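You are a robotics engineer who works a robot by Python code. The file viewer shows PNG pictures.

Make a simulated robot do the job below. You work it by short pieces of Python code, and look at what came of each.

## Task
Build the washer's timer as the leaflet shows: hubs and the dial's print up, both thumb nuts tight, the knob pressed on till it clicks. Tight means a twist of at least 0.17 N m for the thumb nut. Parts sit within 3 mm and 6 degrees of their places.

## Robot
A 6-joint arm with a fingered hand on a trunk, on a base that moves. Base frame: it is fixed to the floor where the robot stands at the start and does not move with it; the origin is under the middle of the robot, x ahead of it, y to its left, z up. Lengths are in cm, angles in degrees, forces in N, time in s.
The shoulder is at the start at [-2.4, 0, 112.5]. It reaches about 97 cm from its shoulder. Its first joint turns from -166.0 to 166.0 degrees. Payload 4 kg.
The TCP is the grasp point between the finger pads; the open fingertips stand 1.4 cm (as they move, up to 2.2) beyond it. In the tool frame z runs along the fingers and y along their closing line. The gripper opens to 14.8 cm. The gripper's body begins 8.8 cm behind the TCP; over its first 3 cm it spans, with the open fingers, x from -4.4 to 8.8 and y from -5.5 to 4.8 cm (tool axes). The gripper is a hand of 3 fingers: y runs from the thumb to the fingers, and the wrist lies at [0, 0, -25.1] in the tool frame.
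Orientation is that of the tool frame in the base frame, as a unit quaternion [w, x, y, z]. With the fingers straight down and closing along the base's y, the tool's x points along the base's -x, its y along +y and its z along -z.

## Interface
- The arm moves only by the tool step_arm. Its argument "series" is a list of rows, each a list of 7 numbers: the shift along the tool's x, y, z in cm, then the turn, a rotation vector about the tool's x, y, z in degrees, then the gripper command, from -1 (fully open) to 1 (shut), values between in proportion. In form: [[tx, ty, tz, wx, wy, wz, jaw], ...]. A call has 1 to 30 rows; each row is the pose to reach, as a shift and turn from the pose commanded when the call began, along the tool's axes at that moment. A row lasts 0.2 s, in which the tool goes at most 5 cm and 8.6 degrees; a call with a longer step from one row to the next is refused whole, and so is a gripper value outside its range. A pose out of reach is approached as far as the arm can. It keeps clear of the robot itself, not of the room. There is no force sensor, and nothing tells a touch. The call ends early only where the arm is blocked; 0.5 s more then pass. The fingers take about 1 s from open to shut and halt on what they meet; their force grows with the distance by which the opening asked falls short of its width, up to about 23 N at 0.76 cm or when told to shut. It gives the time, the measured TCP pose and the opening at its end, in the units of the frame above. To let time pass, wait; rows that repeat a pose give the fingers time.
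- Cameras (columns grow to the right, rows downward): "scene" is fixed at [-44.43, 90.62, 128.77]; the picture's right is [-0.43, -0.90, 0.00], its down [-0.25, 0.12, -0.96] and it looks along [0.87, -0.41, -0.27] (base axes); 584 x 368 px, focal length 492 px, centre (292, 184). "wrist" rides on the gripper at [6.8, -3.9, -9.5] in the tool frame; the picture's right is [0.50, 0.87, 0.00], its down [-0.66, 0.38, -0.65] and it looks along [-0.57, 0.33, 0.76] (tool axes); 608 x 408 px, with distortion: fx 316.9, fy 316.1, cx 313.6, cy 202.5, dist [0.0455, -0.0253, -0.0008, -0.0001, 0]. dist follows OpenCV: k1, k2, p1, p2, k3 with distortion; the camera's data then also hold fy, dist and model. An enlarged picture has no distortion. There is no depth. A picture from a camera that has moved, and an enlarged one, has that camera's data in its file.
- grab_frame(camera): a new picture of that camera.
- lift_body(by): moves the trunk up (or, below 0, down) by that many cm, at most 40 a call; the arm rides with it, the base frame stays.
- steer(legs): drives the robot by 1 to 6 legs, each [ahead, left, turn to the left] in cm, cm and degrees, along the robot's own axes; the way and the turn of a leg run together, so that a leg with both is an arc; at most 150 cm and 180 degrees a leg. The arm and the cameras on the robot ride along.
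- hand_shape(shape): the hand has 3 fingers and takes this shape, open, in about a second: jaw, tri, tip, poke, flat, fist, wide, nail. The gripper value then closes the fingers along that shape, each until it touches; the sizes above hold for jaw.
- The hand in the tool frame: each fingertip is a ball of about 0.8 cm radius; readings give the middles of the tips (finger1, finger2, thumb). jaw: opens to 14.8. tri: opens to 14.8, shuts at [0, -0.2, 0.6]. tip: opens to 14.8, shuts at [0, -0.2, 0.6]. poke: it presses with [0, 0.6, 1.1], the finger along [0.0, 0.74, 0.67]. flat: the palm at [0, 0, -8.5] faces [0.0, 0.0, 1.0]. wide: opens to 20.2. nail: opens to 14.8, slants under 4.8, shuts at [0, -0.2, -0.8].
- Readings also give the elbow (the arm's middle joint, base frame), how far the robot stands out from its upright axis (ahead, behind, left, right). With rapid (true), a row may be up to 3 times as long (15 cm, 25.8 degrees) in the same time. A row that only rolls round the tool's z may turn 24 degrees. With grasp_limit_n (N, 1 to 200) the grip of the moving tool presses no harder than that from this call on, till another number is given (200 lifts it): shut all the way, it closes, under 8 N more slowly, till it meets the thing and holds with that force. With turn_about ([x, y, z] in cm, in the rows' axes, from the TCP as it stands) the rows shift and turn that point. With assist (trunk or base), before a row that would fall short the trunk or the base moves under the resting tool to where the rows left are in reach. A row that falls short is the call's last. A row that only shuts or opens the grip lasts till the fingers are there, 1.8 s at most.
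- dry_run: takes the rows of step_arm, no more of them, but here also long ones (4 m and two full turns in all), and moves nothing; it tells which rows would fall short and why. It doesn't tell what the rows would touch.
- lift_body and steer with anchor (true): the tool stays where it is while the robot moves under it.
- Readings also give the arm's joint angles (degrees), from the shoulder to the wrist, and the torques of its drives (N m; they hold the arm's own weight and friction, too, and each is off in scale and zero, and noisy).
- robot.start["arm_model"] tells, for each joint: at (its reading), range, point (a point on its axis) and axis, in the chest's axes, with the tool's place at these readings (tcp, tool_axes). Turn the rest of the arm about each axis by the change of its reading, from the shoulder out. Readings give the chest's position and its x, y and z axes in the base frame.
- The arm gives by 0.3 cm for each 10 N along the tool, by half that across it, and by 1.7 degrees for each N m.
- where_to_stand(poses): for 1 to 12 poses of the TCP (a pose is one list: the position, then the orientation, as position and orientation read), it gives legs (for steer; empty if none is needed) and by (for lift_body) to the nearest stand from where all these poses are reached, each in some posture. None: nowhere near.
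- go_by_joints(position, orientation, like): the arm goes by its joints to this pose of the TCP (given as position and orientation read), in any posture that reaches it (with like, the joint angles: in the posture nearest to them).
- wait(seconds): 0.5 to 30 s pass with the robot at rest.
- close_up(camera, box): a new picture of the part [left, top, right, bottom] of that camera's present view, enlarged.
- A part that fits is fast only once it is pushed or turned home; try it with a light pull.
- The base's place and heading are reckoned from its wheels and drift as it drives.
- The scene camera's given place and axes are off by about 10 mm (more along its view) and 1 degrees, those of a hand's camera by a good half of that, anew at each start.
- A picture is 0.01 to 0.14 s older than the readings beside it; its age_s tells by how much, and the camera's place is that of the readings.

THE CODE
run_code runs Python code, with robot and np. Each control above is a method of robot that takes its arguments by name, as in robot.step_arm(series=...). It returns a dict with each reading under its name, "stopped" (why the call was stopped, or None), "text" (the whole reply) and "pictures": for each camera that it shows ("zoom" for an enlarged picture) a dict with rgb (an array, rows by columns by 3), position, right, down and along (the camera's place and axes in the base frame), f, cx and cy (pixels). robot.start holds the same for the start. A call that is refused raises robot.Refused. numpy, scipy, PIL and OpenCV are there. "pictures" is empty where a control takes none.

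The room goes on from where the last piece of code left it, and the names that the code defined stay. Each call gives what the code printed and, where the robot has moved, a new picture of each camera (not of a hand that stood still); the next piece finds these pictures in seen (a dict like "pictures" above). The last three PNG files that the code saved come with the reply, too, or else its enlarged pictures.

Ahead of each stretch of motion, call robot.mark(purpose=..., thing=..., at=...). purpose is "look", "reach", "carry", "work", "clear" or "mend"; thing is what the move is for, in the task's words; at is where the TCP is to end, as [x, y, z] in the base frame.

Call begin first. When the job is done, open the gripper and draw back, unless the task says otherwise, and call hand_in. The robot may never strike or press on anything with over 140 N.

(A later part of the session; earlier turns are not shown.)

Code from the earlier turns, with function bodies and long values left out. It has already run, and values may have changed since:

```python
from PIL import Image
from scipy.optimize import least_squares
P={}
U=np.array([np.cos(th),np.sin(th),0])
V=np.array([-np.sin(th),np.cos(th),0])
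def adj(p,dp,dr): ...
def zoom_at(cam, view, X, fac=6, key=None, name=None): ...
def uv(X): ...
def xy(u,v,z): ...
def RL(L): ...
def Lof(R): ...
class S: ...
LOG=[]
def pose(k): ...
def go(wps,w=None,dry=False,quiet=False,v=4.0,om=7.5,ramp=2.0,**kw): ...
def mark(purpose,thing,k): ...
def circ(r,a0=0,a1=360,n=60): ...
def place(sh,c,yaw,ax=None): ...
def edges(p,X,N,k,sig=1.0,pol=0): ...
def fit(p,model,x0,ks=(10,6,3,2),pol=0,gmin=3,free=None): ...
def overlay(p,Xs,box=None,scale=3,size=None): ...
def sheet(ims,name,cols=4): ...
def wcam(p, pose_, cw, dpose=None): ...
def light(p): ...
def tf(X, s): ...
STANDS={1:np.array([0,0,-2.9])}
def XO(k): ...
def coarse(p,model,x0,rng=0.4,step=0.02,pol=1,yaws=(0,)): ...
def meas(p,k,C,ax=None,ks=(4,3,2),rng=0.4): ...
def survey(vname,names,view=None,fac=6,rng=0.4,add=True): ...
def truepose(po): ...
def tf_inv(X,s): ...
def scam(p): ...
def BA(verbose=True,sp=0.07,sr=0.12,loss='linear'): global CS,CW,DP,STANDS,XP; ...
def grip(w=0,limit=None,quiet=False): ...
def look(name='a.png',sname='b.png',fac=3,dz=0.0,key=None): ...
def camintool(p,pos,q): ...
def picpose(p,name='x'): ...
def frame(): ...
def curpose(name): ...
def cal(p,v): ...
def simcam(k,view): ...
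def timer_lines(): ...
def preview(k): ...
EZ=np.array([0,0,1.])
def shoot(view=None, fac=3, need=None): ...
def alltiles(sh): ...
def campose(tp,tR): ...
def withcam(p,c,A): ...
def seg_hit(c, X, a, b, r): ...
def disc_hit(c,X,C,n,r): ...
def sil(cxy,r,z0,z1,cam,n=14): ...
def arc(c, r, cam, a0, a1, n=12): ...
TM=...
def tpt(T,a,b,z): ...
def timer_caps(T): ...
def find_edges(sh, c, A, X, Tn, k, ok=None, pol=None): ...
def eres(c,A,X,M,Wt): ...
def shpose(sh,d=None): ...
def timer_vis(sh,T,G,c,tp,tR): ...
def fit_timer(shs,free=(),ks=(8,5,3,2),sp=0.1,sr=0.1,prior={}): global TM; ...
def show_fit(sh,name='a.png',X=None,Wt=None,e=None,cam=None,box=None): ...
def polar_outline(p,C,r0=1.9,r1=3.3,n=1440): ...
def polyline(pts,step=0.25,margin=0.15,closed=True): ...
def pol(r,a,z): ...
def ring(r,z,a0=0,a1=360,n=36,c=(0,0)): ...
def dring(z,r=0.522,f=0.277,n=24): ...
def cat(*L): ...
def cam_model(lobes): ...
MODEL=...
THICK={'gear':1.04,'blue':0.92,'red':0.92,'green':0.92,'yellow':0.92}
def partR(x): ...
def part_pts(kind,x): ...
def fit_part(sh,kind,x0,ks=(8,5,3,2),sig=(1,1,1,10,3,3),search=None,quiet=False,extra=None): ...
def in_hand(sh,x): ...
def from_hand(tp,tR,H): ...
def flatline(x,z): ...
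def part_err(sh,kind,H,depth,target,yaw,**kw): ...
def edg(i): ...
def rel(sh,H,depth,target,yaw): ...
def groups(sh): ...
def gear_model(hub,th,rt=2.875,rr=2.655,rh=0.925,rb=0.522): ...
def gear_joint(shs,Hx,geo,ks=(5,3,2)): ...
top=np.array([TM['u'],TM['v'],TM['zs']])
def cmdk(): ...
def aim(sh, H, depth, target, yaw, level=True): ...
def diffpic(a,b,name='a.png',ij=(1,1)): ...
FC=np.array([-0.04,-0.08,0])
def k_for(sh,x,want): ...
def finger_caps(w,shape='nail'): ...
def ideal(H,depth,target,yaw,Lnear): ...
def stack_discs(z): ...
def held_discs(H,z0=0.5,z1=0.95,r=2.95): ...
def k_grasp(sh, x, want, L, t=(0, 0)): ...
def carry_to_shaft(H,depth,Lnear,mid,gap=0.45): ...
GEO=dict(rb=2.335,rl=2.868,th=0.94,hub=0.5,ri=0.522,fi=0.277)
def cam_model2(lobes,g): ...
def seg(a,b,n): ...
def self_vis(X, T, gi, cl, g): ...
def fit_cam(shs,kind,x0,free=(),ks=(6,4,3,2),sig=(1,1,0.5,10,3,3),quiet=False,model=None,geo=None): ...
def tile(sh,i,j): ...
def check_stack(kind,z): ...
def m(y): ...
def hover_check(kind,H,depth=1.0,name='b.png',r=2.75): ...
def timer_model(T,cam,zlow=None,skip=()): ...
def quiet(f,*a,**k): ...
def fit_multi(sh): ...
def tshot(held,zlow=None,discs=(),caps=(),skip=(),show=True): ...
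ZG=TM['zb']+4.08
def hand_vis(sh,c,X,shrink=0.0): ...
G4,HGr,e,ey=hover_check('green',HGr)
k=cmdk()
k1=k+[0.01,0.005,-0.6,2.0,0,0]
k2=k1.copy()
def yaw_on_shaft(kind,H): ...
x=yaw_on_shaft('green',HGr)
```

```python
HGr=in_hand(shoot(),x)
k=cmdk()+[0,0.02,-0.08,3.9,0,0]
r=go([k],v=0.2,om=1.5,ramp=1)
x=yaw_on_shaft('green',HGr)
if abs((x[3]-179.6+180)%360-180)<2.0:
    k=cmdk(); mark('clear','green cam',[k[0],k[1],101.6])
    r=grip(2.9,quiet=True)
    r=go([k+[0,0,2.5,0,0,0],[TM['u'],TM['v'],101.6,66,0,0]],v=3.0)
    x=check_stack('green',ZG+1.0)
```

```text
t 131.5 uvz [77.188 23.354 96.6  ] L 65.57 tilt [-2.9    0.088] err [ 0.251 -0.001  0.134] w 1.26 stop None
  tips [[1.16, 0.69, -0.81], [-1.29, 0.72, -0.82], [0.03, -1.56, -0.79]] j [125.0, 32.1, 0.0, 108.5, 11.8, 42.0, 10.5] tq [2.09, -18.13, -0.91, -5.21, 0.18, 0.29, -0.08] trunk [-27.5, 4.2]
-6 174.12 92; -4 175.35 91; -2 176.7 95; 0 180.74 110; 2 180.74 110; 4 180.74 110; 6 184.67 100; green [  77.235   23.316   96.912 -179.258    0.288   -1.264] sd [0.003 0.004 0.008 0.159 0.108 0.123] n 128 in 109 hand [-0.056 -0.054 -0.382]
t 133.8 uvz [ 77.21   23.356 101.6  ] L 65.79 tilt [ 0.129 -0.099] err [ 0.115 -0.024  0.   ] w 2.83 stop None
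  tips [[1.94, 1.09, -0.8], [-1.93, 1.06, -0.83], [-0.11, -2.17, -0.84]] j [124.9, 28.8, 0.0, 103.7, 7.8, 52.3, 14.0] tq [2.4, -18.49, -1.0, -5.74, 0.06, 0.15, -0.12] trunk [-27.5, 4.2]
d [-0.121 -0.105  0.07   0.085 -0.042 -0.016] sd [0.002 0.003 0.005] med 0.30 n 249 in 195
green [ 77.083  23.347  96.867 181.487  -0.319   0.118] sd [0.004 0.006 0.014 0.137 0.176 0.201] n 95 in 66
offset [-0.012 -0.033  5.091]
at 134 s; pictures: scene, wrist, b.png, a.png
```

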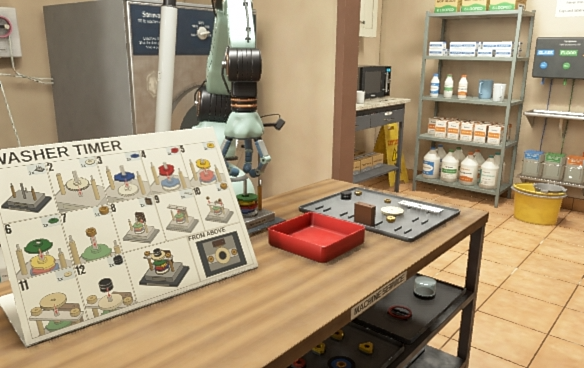

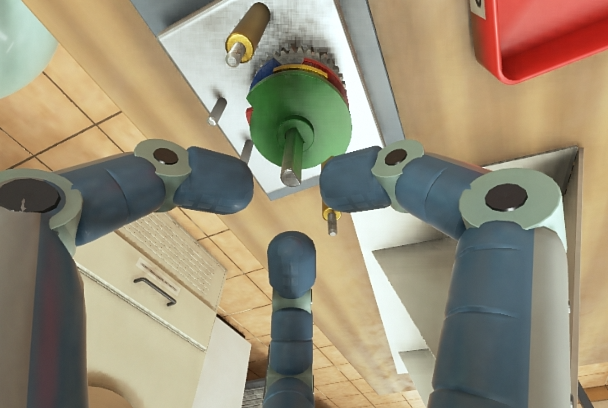

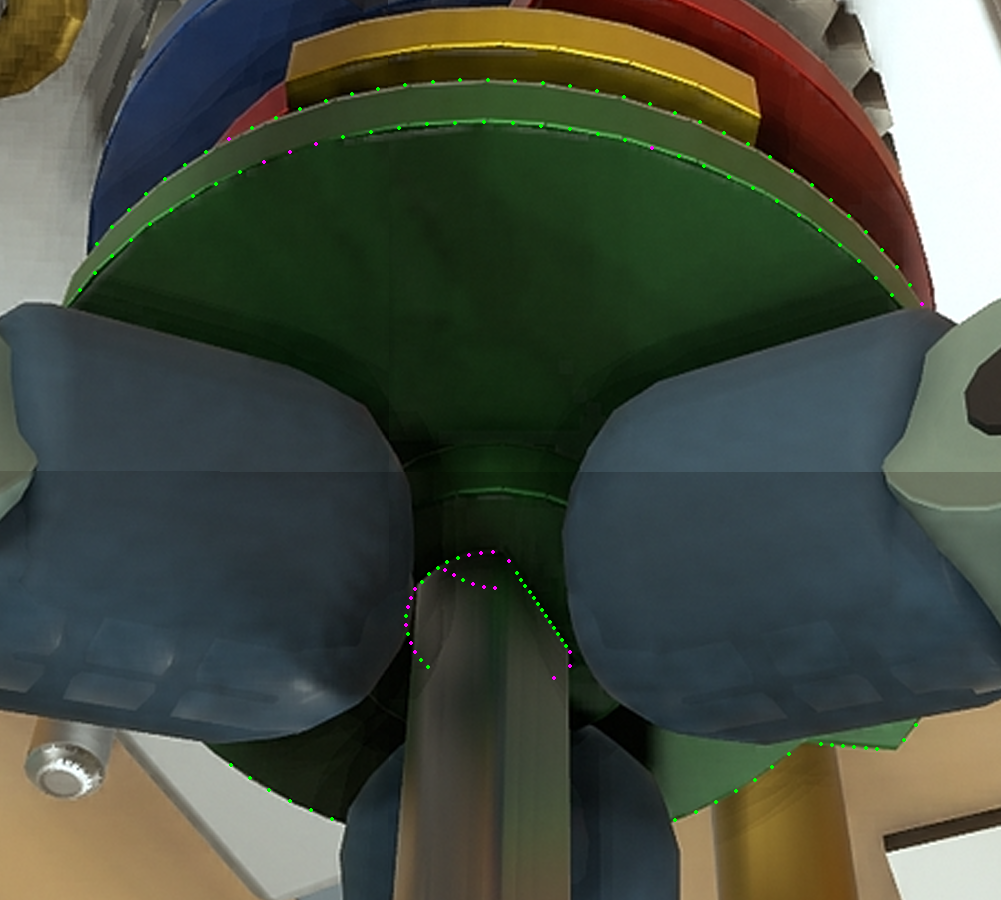

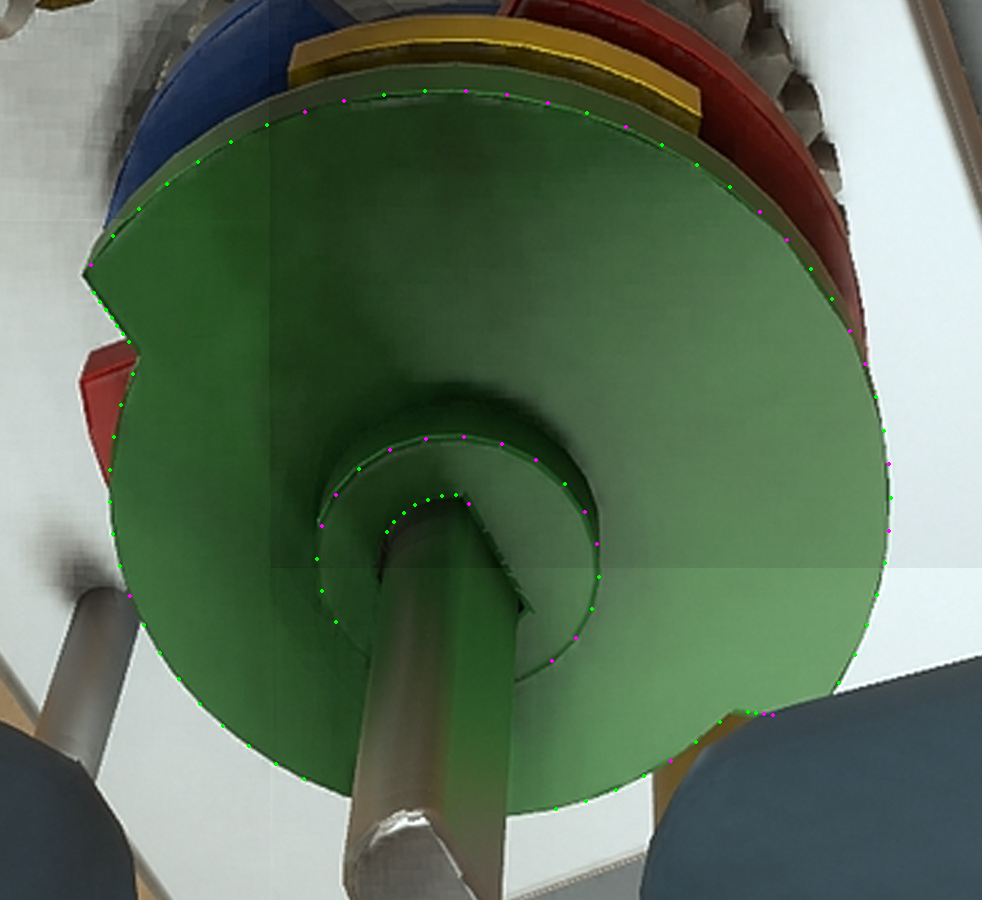

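```python
ZG=TM['zb']+5.08
sh=shoot(); sh.update(held=[],zlow=ZG+.4,discs=stack_discs(ZG),skip=()); quiet(fit_multi,sh)
c,A=campose(*shpose(sh)); pz=withcam(zoom_at('wrist',withcam(sh['view'],c,A),tpt(TM,0,0,ZG-1),fac=3),c,A)
overlay(pz,[part_pts(k_,[TM['u'],TM['v'],ZG-d_,179.6,0,0])[0] for k_,d_ in(('yellow',1),('red',2),('blue',3))],box=[150,30,470,350],scale=2.5).save('c.png')
def oldpic(key,v,stn):
    p=cal(P[key],v); s_=STANDS[2]
    if stn==1:
        s1_=STANDS[1]; p=adj(p,tf_inv(p['position'],s1_)-p['position'],[0,0,-s1_[2]]); stn=0
    if stn==0: p=adj(p,tf(p['position'],s_)-p['position'],[0,0,s_[2]])
    return p
def az_to(p,C): d=p['position']-C; return np.degrees(np.arctan2(d@V,d@U))
ims=[]
for key,v,stn in [('w0_spacer','v0',0),('w1_spacer','v1',1)]:
    p=oldpic(key,v,stn); C=XO('spacer'); a=az_to(p,C)
    def m(x):
        c=C+x[0]*U+x[1]*V; L=[place(circ(x[2]),c,0),place(circ(x[3]),c,0),place(circ(x[3],a-60,a+60,20),c-EZ*x[4],0)]
        return np.vstack([l[0] for l in L]),np.vstack([l[1] for l in L])
    x,inf=fit(p,m,[0,0,0.535,0.9,0.9],ks=(6,4,3,2)); print(x,inf); ims.append(overlay(p,[m(x)[0]],size=400))
sheet(ims,'b.png')
xs=np.r_[uv(XO('spacer')),0,0,0]; kh=np.r_[xs[:2],xs[2]+2.2,110,0,0]
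mark('reach','spacer',xs)
r=go([[72,8,101.5,84,0,0],[63,-14,96,107,0,0],kh],v=4.2)
```

```text
[-0.    -0.004  0.527  0.938  0.903] (0.06, 140, 140)
[0.001 0.004 0.53  0.938 0.891] (0.06, 139, 140)
t 137.0 uvz [ 61.661 -17.72   91.81 ] L 109.89 tilt [-0.1   -0.056] err [ 0.126 -0.247  0.105] w 2.83 stop None
  tips [[1.94, 1.09, -0.8], [-1.93, 1.06, -0.83], [-0.11, -2.17, -0.84]] j [76.2, 42.6, 0.0, 86.2, 9.8, 49.6, 17.5] tq [2.86, -24.17, -0.69, -5.07, 0.17, 0.02, -0.14] trunk [-27.5, 4.2]
at 137 s; pictures: scene, wrist, c.png, b.png
```

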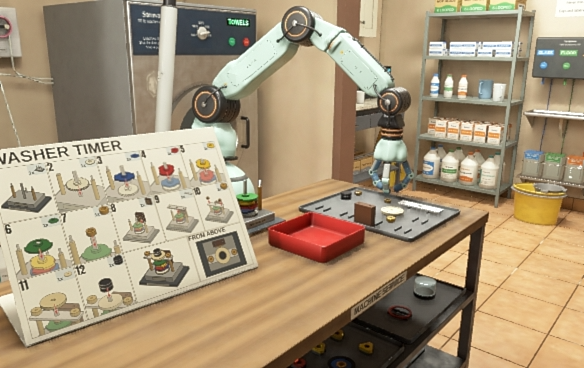

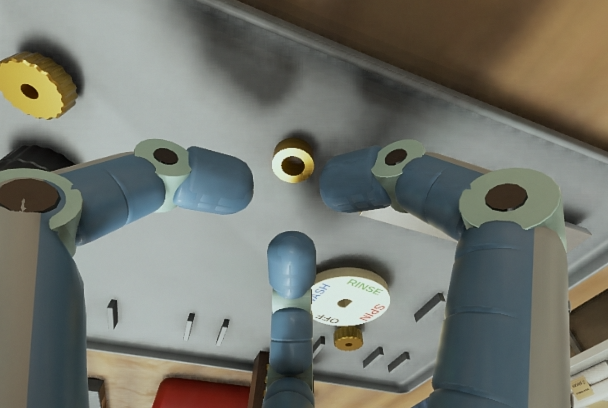

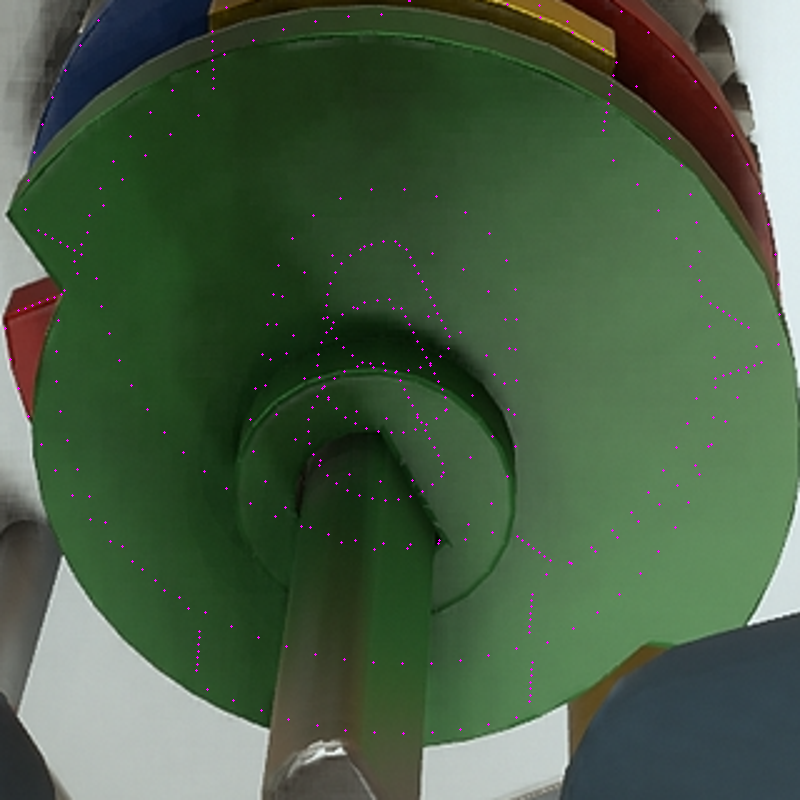

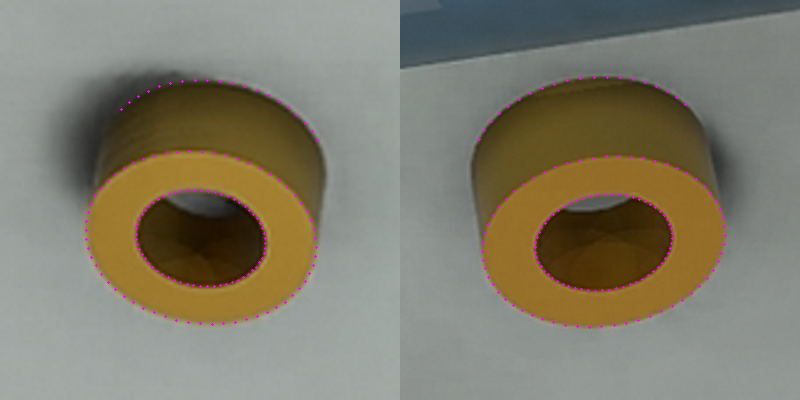

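```python
import inspect
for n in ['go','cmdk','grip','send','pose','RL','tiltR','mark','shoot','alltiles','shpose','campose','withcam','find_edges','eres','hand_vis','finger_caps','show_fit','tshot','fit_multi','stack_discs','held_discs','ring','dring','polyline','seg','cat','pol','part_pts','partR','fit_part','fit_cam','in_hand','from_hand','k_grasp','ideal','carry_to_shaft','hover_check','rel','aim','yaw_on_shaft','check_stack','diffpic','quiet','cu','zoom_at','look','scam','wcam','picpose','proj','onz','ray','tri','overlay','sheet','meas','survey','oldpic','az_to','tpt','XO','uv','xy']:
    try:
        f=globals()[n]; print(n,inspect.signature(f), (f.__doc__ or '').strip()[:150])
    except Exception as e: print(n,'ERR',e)
print(cmdk()); print(TM); print(list(MODEL.keys()))
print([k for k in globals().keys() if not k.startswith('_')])
```

```text
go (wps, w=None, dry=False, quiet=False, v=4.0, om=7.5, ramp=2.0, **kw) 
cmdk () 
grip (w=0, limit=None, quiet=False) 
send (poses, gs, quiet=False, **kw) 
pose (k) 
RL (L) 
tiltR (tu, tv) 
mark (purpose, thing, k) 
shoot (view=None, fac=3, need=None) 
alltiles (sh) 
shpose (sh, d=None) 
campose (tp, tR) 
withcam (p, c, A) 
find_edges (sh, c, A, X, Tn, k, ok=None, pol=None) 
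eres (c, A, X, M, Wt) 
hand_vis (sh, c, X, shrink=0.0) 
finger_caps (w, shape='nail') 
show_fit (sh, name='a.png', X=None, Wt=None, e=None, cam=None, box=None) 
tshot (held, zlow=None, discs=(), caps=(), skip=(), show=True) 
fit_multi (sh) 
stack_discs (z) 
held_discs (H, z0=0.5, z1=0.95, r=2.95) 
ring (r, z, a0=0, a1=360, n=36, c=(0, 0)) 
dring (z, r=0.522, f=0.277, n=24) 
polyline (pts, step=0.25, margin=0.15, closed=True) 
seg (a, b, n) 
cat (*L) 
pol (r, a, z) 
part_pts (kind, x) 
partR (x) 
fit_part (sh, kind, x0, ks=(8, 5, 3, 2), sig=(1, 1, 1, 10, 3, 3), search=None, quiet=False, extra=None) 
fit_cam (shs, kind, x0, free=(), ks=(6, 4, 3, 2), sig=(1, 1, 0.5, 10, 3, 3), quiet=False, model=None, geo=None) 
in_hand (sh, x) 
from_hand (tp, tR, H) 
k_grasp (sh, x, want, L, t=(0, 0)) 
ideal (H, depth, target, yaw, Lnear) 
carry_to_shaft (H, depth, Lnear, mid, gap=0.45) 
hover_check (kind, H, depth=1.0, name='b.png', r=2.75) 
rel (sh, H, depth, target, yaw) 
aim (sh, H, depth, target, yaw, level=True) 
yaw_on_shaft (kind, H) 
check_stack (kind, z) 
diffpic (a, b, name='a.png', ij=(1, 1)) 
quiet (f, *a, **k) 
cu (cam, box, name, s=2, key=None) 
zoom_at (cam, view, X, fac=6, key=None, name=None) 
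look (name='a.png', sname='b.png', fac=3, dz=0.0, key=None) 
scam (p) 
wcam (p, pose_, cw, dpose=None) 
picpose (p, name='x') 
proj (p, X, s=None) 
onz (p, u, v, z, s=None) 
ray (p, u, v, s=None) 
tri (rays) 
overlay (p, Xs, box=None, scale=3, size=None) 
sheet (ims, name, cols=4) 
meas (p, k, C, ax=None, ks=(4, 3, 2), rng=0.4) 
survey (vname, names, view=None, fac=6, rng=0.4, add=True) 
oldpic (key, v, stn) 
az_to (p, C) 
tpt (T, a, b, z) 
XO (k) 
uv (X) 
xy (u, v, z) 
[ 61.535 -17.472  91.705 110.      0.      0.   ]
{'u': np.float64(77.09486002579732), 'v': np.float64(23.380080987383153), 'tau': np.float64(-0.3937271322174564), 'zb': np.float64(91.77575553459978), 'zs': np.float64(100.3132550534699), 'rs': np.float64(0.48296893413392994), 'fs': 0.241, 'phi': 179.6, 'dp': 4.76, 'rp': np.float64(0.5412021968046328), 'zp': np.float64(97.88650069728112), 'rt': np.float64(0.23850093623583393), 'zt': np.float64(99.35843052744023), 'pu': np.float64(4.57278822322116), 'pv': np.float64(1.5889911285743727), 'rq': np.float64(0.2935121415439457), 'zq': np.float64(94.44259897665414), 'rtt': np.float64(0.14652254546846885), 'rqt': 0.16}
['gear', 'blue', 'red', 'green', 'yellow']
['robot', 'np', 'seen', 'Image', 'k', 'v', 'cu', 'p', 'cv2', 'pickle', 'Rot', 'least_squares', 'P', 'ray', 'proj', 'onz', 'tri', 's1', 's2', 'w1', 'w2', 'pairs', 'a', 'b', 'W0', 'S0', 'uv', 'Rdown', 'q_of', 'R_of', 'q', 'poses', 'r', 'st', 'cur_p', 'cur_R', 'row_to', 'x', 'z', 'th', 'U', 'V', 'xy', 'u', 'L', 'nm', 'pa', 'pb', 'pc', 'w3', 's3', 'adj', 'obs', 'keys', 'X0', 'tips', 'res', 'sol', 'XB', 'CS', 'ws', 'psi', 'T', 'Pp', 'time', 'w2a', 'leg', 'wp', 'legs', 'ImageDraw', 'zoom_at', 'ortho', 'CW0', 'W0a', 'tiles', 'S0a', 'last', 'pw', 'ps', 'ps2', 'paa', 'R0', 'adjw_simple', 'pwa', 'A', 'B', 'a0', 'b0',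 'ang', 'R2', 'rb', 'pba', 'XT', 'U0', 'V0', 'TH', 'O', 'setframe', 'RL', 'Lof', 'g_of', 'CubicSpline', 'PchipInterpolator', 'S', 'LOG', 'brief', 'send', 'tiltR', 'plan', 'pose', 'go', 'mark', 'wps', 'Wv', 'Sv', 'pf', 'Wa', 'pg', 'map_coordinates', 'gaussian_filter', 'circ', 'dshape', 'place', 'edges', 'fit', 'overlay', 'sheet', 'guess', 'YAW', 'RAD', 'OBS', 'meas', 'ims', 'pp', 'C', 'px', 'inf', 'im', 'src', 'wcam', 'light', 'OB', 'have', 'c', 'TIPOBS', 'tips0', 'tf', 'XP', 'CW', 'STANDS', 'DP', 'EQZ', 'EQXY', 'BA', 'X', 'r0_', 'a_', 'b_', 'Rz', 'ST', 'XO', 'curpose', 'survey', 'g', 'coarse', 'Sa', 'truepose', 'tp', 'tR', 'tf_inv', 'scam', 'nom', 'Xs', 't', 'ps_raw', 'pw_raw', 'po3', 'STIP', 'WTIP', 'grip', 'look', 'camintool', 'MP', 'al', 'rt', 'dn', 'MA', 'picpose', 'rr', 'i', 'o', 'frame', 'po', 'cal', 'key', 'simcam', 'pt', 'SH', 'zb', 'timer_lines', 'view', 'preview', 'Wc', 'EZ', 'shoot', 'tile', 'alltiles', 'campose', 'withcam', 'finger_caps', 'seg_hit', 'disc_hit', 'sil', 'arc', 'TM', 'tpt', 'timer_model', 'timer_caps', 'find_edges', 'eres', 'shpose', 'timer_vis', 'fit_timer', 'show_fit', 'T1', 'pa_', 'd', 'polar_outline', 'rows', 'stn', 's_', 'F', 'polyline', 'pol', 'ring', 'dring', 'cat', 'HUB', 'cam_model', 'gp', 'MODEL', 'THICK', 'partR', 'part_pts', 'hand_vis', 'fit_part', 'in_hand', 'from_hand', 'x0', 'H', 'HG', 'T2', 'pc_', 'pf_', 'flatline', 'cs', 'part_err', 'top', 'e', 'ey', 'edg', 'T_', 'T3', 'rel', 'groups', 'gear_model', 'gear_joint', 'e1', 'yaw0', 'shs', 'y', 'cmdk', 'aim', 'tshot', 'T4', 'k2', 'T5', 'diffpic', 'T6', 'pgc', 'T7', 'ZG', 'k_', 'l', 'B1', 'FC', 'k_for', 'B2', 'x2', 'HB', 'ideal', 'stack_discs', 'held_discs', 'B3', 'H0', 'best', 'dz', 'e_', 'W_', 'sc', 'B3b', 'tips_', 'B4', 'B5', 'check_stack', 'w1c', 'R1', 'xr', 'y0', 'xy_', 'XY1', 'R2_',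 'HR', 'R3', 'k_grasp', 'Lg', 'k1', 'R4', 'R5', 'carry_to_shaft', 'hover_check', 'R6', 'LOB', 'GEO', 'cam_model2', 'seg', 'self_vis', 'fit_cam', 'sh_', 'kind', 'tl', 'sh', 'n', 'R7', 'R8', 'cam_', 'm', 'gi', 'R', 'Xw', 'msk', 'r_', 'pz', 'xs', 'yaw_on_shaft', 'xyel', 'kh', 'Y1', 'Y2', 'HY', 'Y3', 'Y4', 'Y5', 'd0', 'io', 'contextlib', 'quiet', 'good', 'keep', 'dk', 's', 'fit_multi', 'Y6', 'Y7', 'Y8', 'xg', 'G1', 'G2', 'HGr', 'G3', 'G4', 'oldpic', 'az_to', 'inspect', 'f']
at 137 s; pictures: none, as the robot has not moved
```

```python
import dis
Z1=shoot(); alltiles(Z1)
print(type(Z1), Z1.keys() if hasattr(Z1,'keys') else dir(Z1))
print(shpose(Z1))
print(S.r.keys())
print({k:S.r[k] for k in S.r if k not in('pictures','text')})
r=robot.grab_frame(camera='wrist'); Image.fromarray(r['pictures']['wrist']['rgb']).resize((1216,816)).save('a.png')
print(MODEL['blue'].__class__, THICK, GEO)
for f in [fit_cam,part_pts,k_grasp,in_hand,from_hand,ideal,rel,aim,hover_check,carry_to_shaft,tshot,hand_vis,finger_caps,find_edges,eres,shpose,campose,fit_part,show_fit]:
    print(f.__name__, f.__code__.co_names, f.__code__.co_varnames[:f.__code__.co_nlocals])
```

```text
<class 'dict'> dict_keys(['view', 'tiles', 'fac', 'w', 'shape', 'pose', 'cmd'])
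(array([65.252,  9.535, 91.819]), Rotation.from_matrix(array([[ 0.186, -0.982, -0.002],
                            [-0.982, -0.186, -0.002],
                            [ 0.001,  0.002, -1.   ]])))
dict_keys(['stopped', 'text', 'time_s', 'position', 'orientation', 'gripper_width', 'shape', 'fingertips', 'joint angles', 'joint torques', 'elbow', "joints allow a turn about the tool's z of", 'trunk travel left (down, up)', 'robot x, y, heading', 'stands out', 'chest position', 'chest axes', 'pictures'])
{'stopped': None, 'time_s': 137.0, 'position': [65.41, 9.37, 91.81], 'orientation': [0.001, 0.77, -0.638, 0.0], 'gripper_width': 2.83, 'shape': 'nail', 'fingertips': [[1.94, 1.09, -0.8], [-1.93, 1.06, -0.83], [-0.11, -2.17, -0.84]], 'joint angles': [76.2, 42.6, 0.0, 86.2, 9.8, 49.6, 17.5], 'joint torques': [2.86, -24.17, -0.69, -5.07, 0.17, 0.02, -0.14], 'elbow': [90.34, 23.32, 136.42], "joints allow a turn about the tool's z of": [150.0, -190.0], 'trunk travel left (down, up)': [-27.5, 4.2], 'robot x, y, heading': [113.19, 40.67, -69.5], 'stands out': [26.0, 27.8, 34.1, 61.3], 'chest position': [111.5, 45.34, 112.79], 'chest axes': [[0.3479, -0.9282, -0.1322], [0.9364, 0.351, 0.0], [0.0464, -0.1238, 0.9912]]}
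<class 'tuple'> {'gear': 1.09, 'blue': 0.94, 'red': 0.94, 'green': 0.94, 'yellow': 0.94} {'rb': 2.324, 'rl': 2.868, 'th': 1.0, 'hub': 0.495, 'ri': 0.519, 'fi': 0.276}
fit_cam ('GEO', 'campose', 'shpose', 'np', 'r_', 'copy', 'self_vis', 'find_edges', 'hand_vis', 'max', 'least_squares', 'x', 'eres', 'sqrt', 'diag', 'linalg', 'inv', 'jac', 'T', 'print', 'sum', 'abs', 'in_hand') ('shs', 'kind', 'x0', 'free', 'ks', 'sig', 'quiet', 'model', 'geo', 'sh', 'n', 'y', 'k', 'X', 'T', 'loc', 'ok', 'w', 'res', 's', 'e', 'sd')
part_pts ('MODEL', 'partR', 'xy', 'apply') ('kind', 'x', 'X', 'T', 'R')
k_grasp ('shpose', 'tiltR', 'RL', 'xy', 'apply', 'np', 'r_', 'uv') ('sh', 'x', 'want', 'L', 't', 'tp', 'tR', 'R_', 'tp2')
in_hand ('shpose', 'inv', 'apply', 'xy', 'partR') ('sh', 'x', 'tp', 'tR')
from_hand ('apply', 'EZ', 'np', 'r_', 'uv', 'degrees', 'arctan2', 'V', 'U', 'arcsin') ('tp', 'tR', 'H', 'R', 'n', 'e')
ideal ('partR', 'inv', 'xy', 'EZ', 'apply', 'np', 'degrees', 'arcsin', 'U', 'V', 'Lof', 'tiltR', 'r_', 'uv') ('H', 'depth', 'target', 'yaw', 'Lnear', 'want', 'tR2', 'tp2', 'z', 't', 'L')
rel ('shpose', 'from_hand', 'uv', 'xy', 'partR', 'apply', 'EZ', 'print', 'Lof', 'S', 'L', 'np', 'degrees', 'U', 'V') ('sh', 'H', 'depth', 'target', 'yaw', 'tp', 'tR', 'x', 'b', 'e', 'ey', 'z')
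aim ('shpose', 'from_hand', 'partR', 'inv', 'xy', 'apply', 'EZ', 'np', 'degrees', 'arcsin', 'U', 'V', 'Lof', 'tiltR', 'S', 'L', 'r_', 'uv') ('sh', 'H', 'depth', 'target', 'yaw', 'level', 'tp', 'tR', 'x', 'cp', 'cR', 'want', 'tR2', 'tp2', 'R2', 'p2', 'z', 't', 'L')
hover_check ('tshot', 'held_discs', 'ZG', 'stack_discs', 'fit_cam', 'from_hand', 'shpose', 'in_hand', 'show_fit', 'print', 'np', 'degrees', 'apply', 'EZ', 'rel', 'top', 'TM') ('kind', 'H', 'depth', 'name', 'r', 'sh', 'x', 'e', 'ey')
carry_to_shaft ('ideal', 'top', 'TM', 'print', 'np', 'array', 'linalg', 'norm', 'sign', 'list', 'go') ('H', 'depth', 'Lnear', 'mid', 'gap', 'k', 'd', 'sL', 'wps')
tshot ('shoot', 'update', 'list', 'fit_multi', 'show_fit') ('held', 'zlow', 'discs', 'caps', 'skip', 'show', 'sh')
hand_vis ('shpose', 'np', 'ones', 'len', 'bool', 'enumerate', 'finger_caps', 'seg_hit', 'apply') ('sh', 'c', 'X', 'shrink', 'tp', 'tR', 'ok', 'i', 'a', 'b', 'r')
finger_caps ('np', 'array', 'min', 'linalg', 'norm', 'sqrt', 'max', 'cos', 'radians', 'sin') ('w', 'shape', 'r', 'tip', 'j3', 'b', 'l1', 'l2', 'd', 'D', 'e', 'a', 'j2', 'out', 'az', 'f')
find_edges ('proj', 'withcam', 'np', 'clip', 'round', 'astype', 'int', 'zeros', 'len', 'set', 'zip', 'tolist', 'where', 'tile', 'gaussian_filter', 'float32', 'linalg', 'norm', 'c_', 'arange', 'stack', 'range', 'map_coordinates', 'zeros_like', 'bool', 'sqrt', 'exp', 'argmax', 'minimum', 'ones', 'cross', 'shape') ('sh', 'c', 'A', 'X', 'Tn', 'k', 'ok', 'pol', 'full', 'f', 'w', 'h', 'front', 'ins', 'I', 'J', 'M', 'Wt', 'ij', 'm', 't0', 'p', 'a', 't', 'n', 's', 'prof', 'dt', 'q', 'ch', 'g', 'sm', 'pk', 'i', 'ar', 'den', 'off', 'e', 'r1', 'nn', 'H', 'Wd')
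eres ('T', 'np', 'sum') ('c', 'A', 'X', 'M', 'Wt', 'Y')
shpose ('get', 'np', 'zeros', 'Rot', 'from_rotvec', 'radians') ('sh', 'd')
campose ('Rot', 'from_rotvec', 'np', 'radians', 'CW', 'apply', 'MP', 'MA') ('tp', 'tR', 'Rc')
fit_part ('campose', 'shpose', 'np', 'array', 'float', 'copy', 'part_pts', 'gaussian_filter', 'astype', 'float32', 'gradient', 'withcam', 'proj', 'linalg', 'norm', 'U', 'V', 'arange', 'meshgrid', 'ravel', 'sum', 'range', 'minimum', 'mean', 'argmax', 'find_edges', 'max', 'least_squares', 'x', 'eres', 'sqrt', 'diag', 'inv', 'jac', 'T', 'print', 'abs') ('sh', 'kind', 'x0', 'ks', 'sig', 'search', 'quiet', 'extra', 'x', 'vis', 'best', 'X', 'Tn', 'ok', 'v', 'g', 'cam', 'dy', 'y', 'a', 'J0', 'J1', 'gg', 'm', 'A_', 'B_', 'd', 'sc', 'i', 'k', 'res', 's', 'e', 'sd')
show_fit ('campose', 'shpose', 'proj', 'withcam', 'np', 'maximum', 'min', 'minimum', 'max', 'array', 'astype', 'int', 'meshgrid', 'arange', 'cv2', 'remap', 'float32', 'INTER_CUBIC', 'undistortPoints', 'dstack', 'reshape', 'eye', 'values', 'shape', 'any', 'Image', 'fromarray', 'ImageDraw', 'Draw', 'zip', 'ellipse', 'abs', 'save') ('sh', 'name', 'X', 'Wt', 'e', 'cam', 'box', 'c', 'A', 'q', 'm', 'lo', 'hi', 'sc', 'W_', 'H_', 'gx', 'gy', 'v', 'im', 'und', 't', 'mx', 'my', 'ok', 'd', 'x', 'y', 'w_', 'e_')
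at 137 s; pictures: a.png
```

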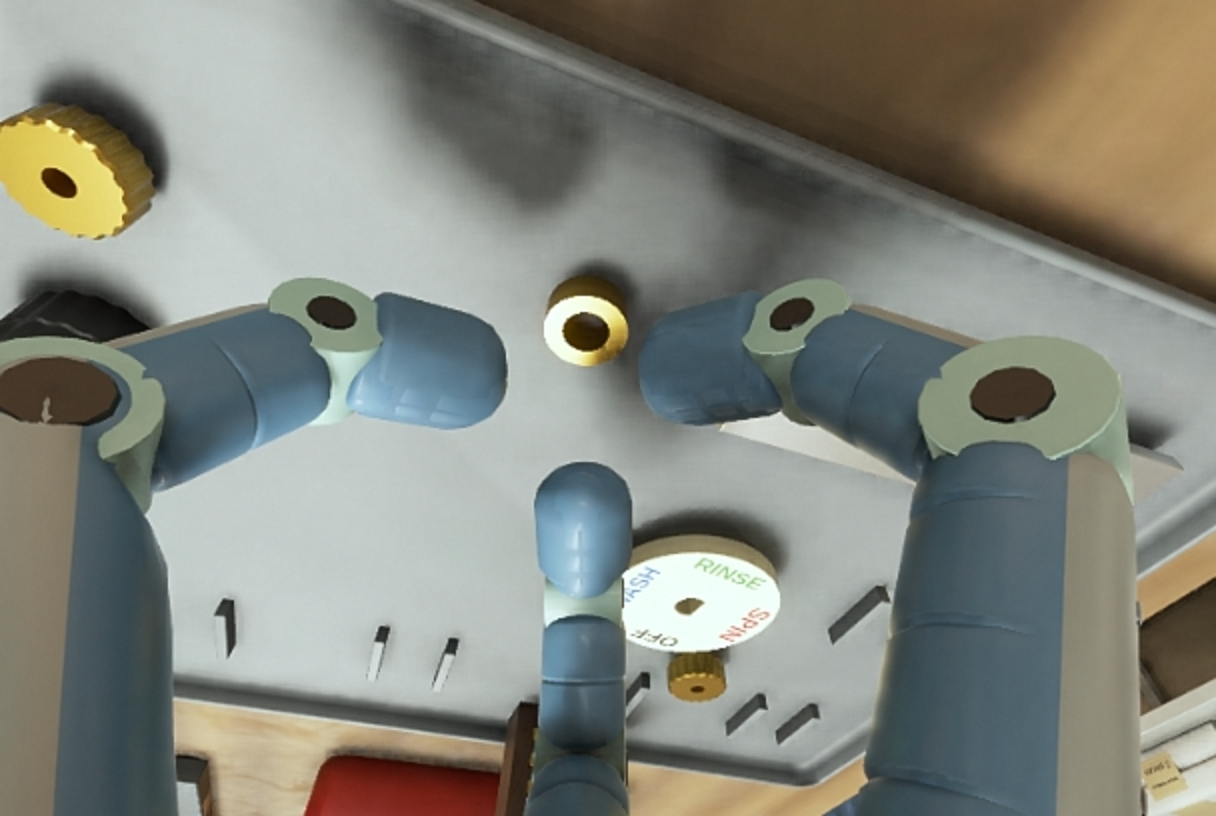

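```python
def rnd(r,z,n=36,c=(0,0)):
    a=np.linspace(0,2*np.pi,n,endpoint=False)
    return np.c_[c[0]+r*np.cos(a),c[1]+r*np.sin(a),np.full(n,z)],np.c_[-np.sin(a),np.cos(a),np.zeros(n)]
print(partR([0,0,0,0,0,0]).apply([1,0,0]),U,V,partR([0,0,0,0,0,0]).apply([0,0,1]),partR([0,0,0,0,5,0]).apply([0,0,1]))
def tube_model(ro,ri,h,n=48,inner_low=False):
    # local camera position cl -> visible edge points of a tube with top at z=0
    def m(cl):
        out=[]
        X,T=rnd(ro,0,n); out.append((X,T))
        X,T=rnd(ri,0,n//2); out.append((X,T))
        X,T=rnd(ro,-h,n); k=((cl[:2]-X[:,:2])*X[:,:2]).sum(1)/ro/np.linalg.norm(cl[:2]-X[:,:2],axis=1)>0.25; out.append((X[k],T[k]))
        d=np.linalg.norm(cl[:2]); a0=np.arctan2(cl[1],cl[0]); da=np.arccos(min(1,ro/d))
        for s in(-1,1):
            z=np.linspace(-0.15*h,-0.85*h,5); out.append((np.c_[np.full(5,ro*np.cos(a0+s*da)),np.full(5,ro*np.sin(a0+s*da)),z],np.tile([0,0,1.],(5,1))))
        return np.vstack([o[0] for o in out]),np.vstack([o[1] for o in out])
    return m
def fit_gen(shs,model,x0,sig=(1,1,0.3,10,3,3),ks=(8,5,3,2),show=None,vis=None,shrink=0.0,handvis=True,pr=True):
    if isinstance(shs,dict): shs=[shs]
    x0=np.array(x0,float); x=x0.copy(); sig=np.array(sig,float)
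    cams=[campose(*shpose(sh)) for sh in shs]
    W=lambda x,Xl: partR(x).apply(Xl)+xy(*x[:3])
    for k in ks:
        D=[]
        for sh,(c,A) in zip(shs,cams):
            cl=partR(x).inv().apply(c-xy(*x[:3])); Xl,Tl=model(cl)
            X=W(x,Xl); T=partR(x).apply(Tl)
            ok=hand_vis(sh,c,X,shrink) if handvis else np.ones(len(X),bool)
            if vis is not None: ok&=vis(c,X)
            M,Wt=find_edges(sh,c,A,X,T,k,ok)
            D.append((c,A,Xl,M,Wt))
        def res(y): return np.r_[np.concatenate([eres(c,A,W(y,Xl),M,Wt) for c,A,Xl,M,Wt in D]),(y-x0)/sig]
        s=least_squares(res,x,loss='soft_l1',f_scale=max(0.4,k/5)); x=s.x
    sd=np.sqrt(np.diag(np.linalg.inv(s.jac.T@s.jac)))
    c,A,Xl,M,Wt=D[-1]; e=eres(c,A,W(x,Xl),M,Wt); used=np.abs(Wt).reshape(len(Xl),-1).sum(1)>0
    if pr: print('x',np.round(x,3),'sd',np.round(sd,3),'n',used.sum(),'/',len(Xl),'med|e| %.2f'%np.median(np.abs(e[used])))
    if show: show_fit(shs[-1],show,W(x,Xl),Wt,e,(c,A))
    return x
SPM=tube_model(0.938,0.528,0.90)
xs=fit_gen(Z1,SPM,[61.5,-17.47,89.5,0,0,0],sig=(1,1,0.1,0.1,0.3,0.3),ks=(14,10,6,4,3,2),show='a.png')
print(in_hand(Z1,xs), uv(shpose(Z1)[0]))
```

```text
[0.935 0.356 0.   ] [0.935 0.356 0.   ] [-0.356  0.935  0.   ] [0. 0. 1.] [0.081 0.031 0.996]
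x [ 61.516 -17.413  89.476   0.      0.067  -0.11 ] sd [0.005 0.016 0.025 0.1   0.274 0.291] n 100 / 100 med|e| 0.12
(array([-0.088,  0.067,  2.343]), Rotation.from_matrix(array([[-0.175, -0.985,  0.003],
                            [-0.985,  0.175,  0.   ],
                            [-0.001, -0.003, -1.   ]]))) [ 61.571 -17.509  91.819]
at 137 s; pictures: a.png
```

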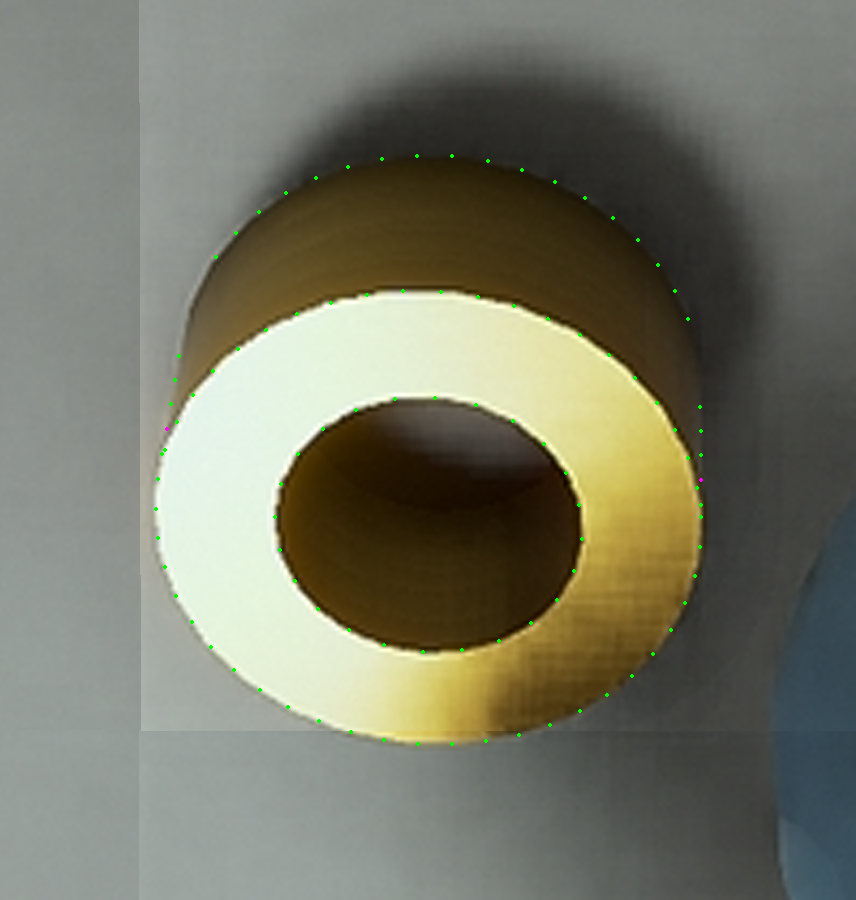

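```python
kg=k_grasp(Z1,xs,[FC[0],FC[1],-0.82],110); print(kg, cmdk())
# the arm stands this far off its command here
off=np.r_[uv(shpose(Z1)[0])-cmdk()[:3]]; print(off)
```

```text
[ 61.394 -17.402  88.542 110.      0.      0.   ] [ 61.535 -17.472  91.705 110.      0.      0.   ]
[ 0.037 -0.037  0.114]
at 137 s; pictures: none, as the robot has not moved
```

```python
mark('reach','spacer',kg)
r=go([kg],v=1.5)
r=grip(0,limit=5)
Z2=shoot(); alltiles(Z2)
x2=fit_gen(Z2,SPM,xs,sig=(1,1,0.3,0.1,3,3),ks=(10,6,4,3,2),show='a.png'); HS=in_hand(Z2,x2); print(HS[0], S.r['fingertips'])
```

```text
t 138.5 uvz [ 61.585 -17.498  88.66 ] L 109.89 tilt [-0.1   -0.056] err [ 0.191 -0.096  0.118] w 2.83 stop None
  tips [[1.94, 1.09, -0.8], [-1.93, 1.06, -0.83], [-0.11, -2.17, -0.84]] j [75.9, 45.7, 0.0, 86.6, 10.4, 46.2, 16.9] tq [2.67, -23.87, -0.91, -5.51, 0.15, 0.01, -0.14] trunk [-27.5, 4.2]
t 139.6 uvz [ 61.572 -17.504  88.67 ] L 109.89 tilt [-0.199 -0.113] err [ 0.178 -0.102  0.128] w 1.61 stop None
  tips [[1.24, 0.68, -0.93], [-1.25, 0.68, -0.89], [0.04, -1.61, -0.86]] j [75.9, 45.6, 0.0, 86.6, 10.4, 46.2, 16.9] tq [2.46, -23.44, -0.77, -4.86, 0.14, 0.04, -0.13] trunk [-27.5, 4.2]
x [ 61.406 -17.458  89.409   0.      0.158  -0.222] sd [0.007 0.022 0.026 0.1   0.575 0.407] n 58 / 100 med|e| 0.16
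[ 0.019 -0.037 -0.801] [[1.24, 0.68, -0.93], [-1.25, 0.68, -0.89], [0.04, -1.61, -0.86]]
at 140 s; pictures: scene, wrist, a.png
```

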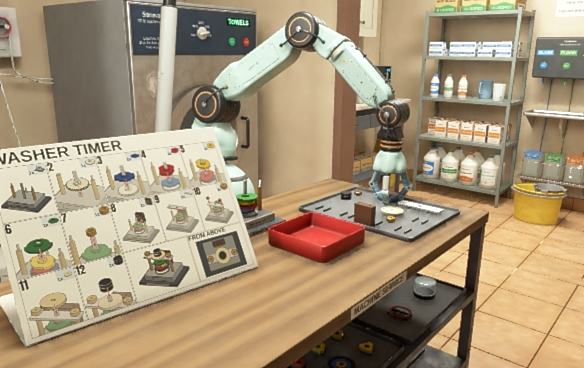

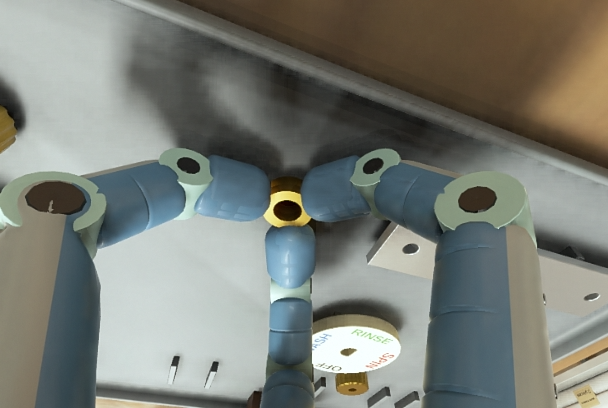

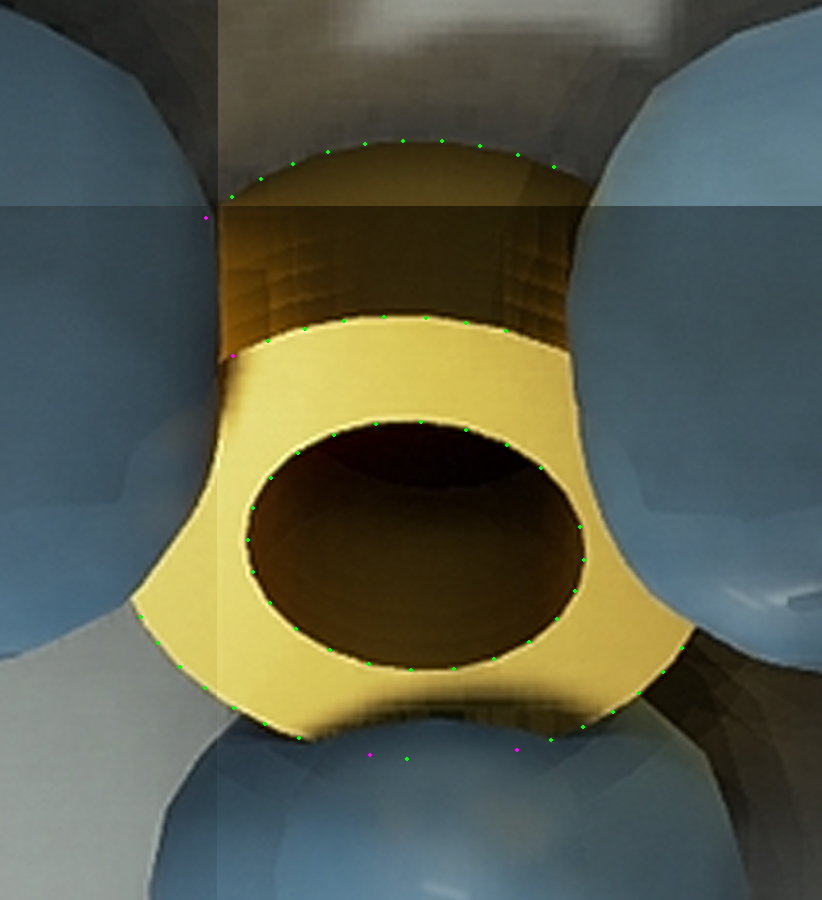

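```python
def k_place(H,depth,target,L,level=True):
    # command pose that puts the point `depth` under the part's top centre on target, the part upright, hand at heading L
    R=RL(L)
    yaw=from_hand(np.zeros(3),R,H)[3]
    return ideal(H,depth,target,yaw,L) if level else np.r_[uv(xy(*target)-R.apply(H[0]-depth*H[1].apply(EZ))),L,0,0]
kS=k_place(HS,0.9,[top[0],top[1],top[2]+0.5],120,level=False); print(kS, k_place(HS,0.9,[top[0],top[1],top[2]+0.5],120))
k0=cmdk()
wps=[[k0[0],k0[1],k0[2]+1.6,110,0,0],[62.5,-15,95,111,0,0],[68,0,101,114,0,0],[75,18,103.3,119,0,0],[kS[0],kS[1]-0.3,102.3,120,0,0],kS]
print(go(wps,dry=True))
```

```text
[ 77.058  23.393 100.912 120.      0.      0.   ] [ 77.058  23.393 100.912 120.      0.002  -0.409]
15 every row is in reach
fingertips at the last pose, as now bent (base frame): [[65.1, 51.8, 101.9], [64.2, 54.2, 101.8], [66.8, 53.8, 101.9]]
None
at 140 s; pictures: scene, wrist
```

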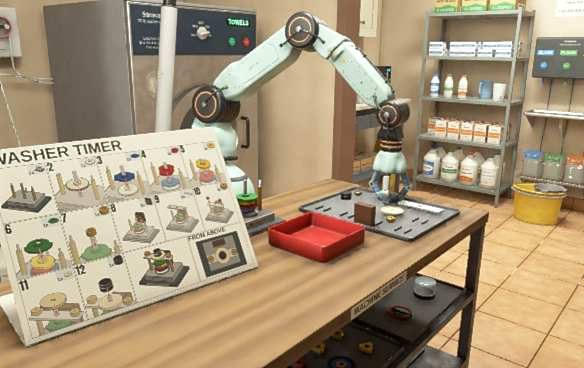

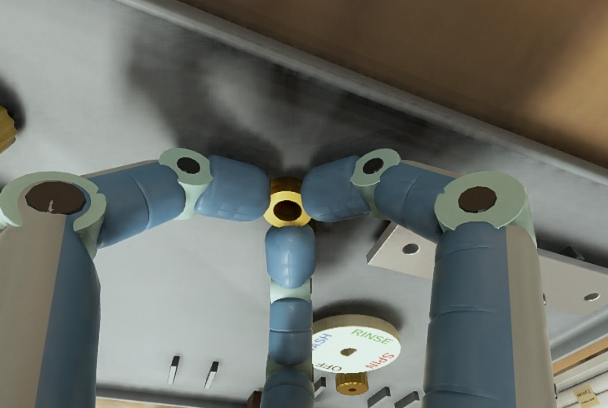

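```python
print(type(LOG),len(LOG)); print(LOG[-1] if not isinstance(LOG[-1],dict) else LOG[-1].keys())
for n in ['T1','T2','T3','T4','T5','T6','T7','B3','B4','B5','R6','R7','R8','Y4','Y5','Y6','Y7','Y8','G3','G4']:
    sh=globals()[n]
    try:
        tp,tR=shpose(sh); print(n,np.round(uv(tp),2),round(Lof(tR),1),sh['w'],sh['shape'],len(sh['tiles']))
    except Exception as e: print(n,e)
```

```text
<class 'list'> 67
(array([65.047,  9.572, 88.542]), Rotation.from_matrix(array([[ 0.188, -0.982,  0.   ],
                            [-0.982, -0.188,  0.   ],
                            [-0.   ,  0.   , -1.   ]])), {'stopped': None, 'text': "time_s: 139.6\nposition: [65.25, 9.54, 88.67]\norientation: [0.002, 0.77, -0.638, 0.0]\ngripper_width: 1.61\nshape: nail\nfingertips: [[1.24, 0.68, -0.93], [-1.25, 0.68, -0.89], [0.04, -1.61, -0.86]]\njoint angles: [75.9, 45.6, 0.0, 86.6, 10.4, 46.2, 16.9]\njoint torques: [2.46, -23.44, -0.77, -4.86, 0.14, 0.04, -0.13]\nelbow: [89.47, 23.16, 134.7]\njoints allow a turn about the tool's z of: [150.0, -190.0]\ntrunk travel left (down, up): [-27.5, 4.2]\nrobot x, y, heading: [113.19, 40.67, -69.5]\nstands out: [26.0, 27.8, 34.1, 61.0]\nchest position: [111.49, 45.34, 112.79]\nchest axes: [[0.3479, -0.9282, -0.1322], [0.9364, 0.351, 0.0], [0.0464, -0.1238, 0.9912]]", 'time_s': 139.6, 'position': [65.25, 9.54, 88.67], 'orientation': [0.002, 0.77, -0.638, 0.0], 'gripper_width': 1.61, 'shape': 'nail', 'fingertips': [[1.24, 0.68, -0.93], [-1.25, 0.68, -0.89], [0.04, -1.61, -0.86]], 'joint angles': [75.9, 45.6, 0.0, 86.6, 10.4, 46.2, 16.9], 'joint torques': [2.46, -23.44, -0.77, -4.86, 0.14, 0.04, -0.13], 'elbow': [89.47, 23.16, 134.7], "joints allow a turn about the tool's z of": [150.0, -190.0], 'trunk travel left (down, up)': [-27.5, 4.2], 'robot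 x, y, heading': [113.19, 40.67, -69.5], 'stands out': [26.0, 27.8, 34.1, 61.0], 'chest position': [111.49, 45.34, 112.79], 'chest axes': [[0.3479, -0.9282, -0.1322], [0.9364, 0.351, 0.0], [0.0464, -0.1238, 0.9912]]})
T1 [ 68.5    9.07 104.09] 90.0 1.28 nail 16
T2 [ 76.96  23.43 108.63] 60.0 1.28 nail 16
T3 [ 77.1   23.26 101.53] 56.6 1.28 nail 16
T4 [ 76.96  23.46 101.24] 56.7 1.28 nail 3
T5 [ 77.04  23.4  100.77] 56.7 1.28 nail 3
T6 [77.14 23.47 92.63] 56.7 1.06 nail 9
T7 [ 77.14  23.43 102.63] 56.7 2.83 nail 4
B3 [ 77.01  23.84 101.86] 120.9 3.92 jaw 6
B4 [ 76.62  23.84 101.77] 119.6 3.88 jaw 6
B5 [ 76.64  23.78 101.3 ] 119.1 3.88 jaw 6
R6 [ 77.    23.29 101.25] 59.8 1.28 nail 5
R7 [ 77.07  23.5  101.08] 58.7 1.28 nail 5
R8 [ 77.11  23.52 100.56] 58.7 1.29 nail 5
Y4 [ 76.92  23.34 101.27] 61.0 1.21 nail 5
Y5 [ 77.1   23.46 101.21] 59.1 1.21 nail 5
Y6 [ 76.95  23.52 101.06] 61.7 1.21 nail 5
Y7 [ 77.01  23.36 100.61] 62.2 1.22 nail 5
Y8 [77.02 23.42 99.9 ] 63.0 1.21 nail 5
G3 [ 76.97  23.39 101.29] 59.5 1.27 nail 5
G4 [ 76.94  23.36 100.48] 59.5 1.33 nail 5
at 140 s; pictures: none, as the robot has not moved
```

```python
mark('carry','spacer',kS)
r=go(wps)
def hover_gen(model,H,heldr,thick,name='b.png',discs=None,skip=(),caps=(),sig=(0.3,0.3,0.15,0.1,3,3),ks=(8,5,3,2)):
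    sh=tshot([(H[0][2],heldr),(H[0][2]+thick/2,heldr),(H[0][2]+thick,heldr)],ZG,stack_discs(ZG) if discs is None else discs,caps,skip)
    x=fit_gen(sh,model,from_hand(*shpose(sh),H),sig=sig,ks=ks,show=name)
    H2=in_hand(sh,x); print('in hand',np.round(H2[0],3),'axis',np.round(np.degrees(H2[1].apply(EZ)[:2]),2))
    return sh,H2
Z3,HS=hover_gen(SPM,HS,0.95,0.9)
rel(Z3,HS,0.9,top,from_hand(*shpose(Z3),HS)[3])
```

```text
t 143.0 uvz [ 77.032  23.338 101.01 ] L 120.11 tilt [-0.123 -0.225] err [-0.026 -0.054  0.098] w 1.49 stop None
  tips [[1.24, 0.71, -0.9], [-1.25, 0.68, -0.89], [0.01, -1.49, -0.91]] j [124.8, 29.3, 0.0, 104.1, 8.2, 51.2, -40.6] tq [1.83, -18.52, -0.9, -5.19, 0.03, 0.0, -0.03] trunk [-27.5, 4.2]
d [ 0.013  0.108  0.034  0.125 -0.067  0.035] sd [0.003 0.002 0.005] med 0.21 n 245 in 199
x [ 77.009  23.313 101.638  10.31   -0.29    3.995] sd [0.042 0.105 0.119 0.1   1.78  1.72 ] n 24 / 100 med|e| 0.21
in hand [ 0.037  0.009 -0.759] axis [-3.82  0.28]
foot-target [-0.081 -0.13   0.427] yaw err 0.00 lean [-0.29   3.995] | tcp-cmd [-0.04  -0.044 -0.033] L-cmd 0.18 tool tilt [-0.002 -0.178]
at 143 s; pictures: scene, wrist, a.png, b.png
```

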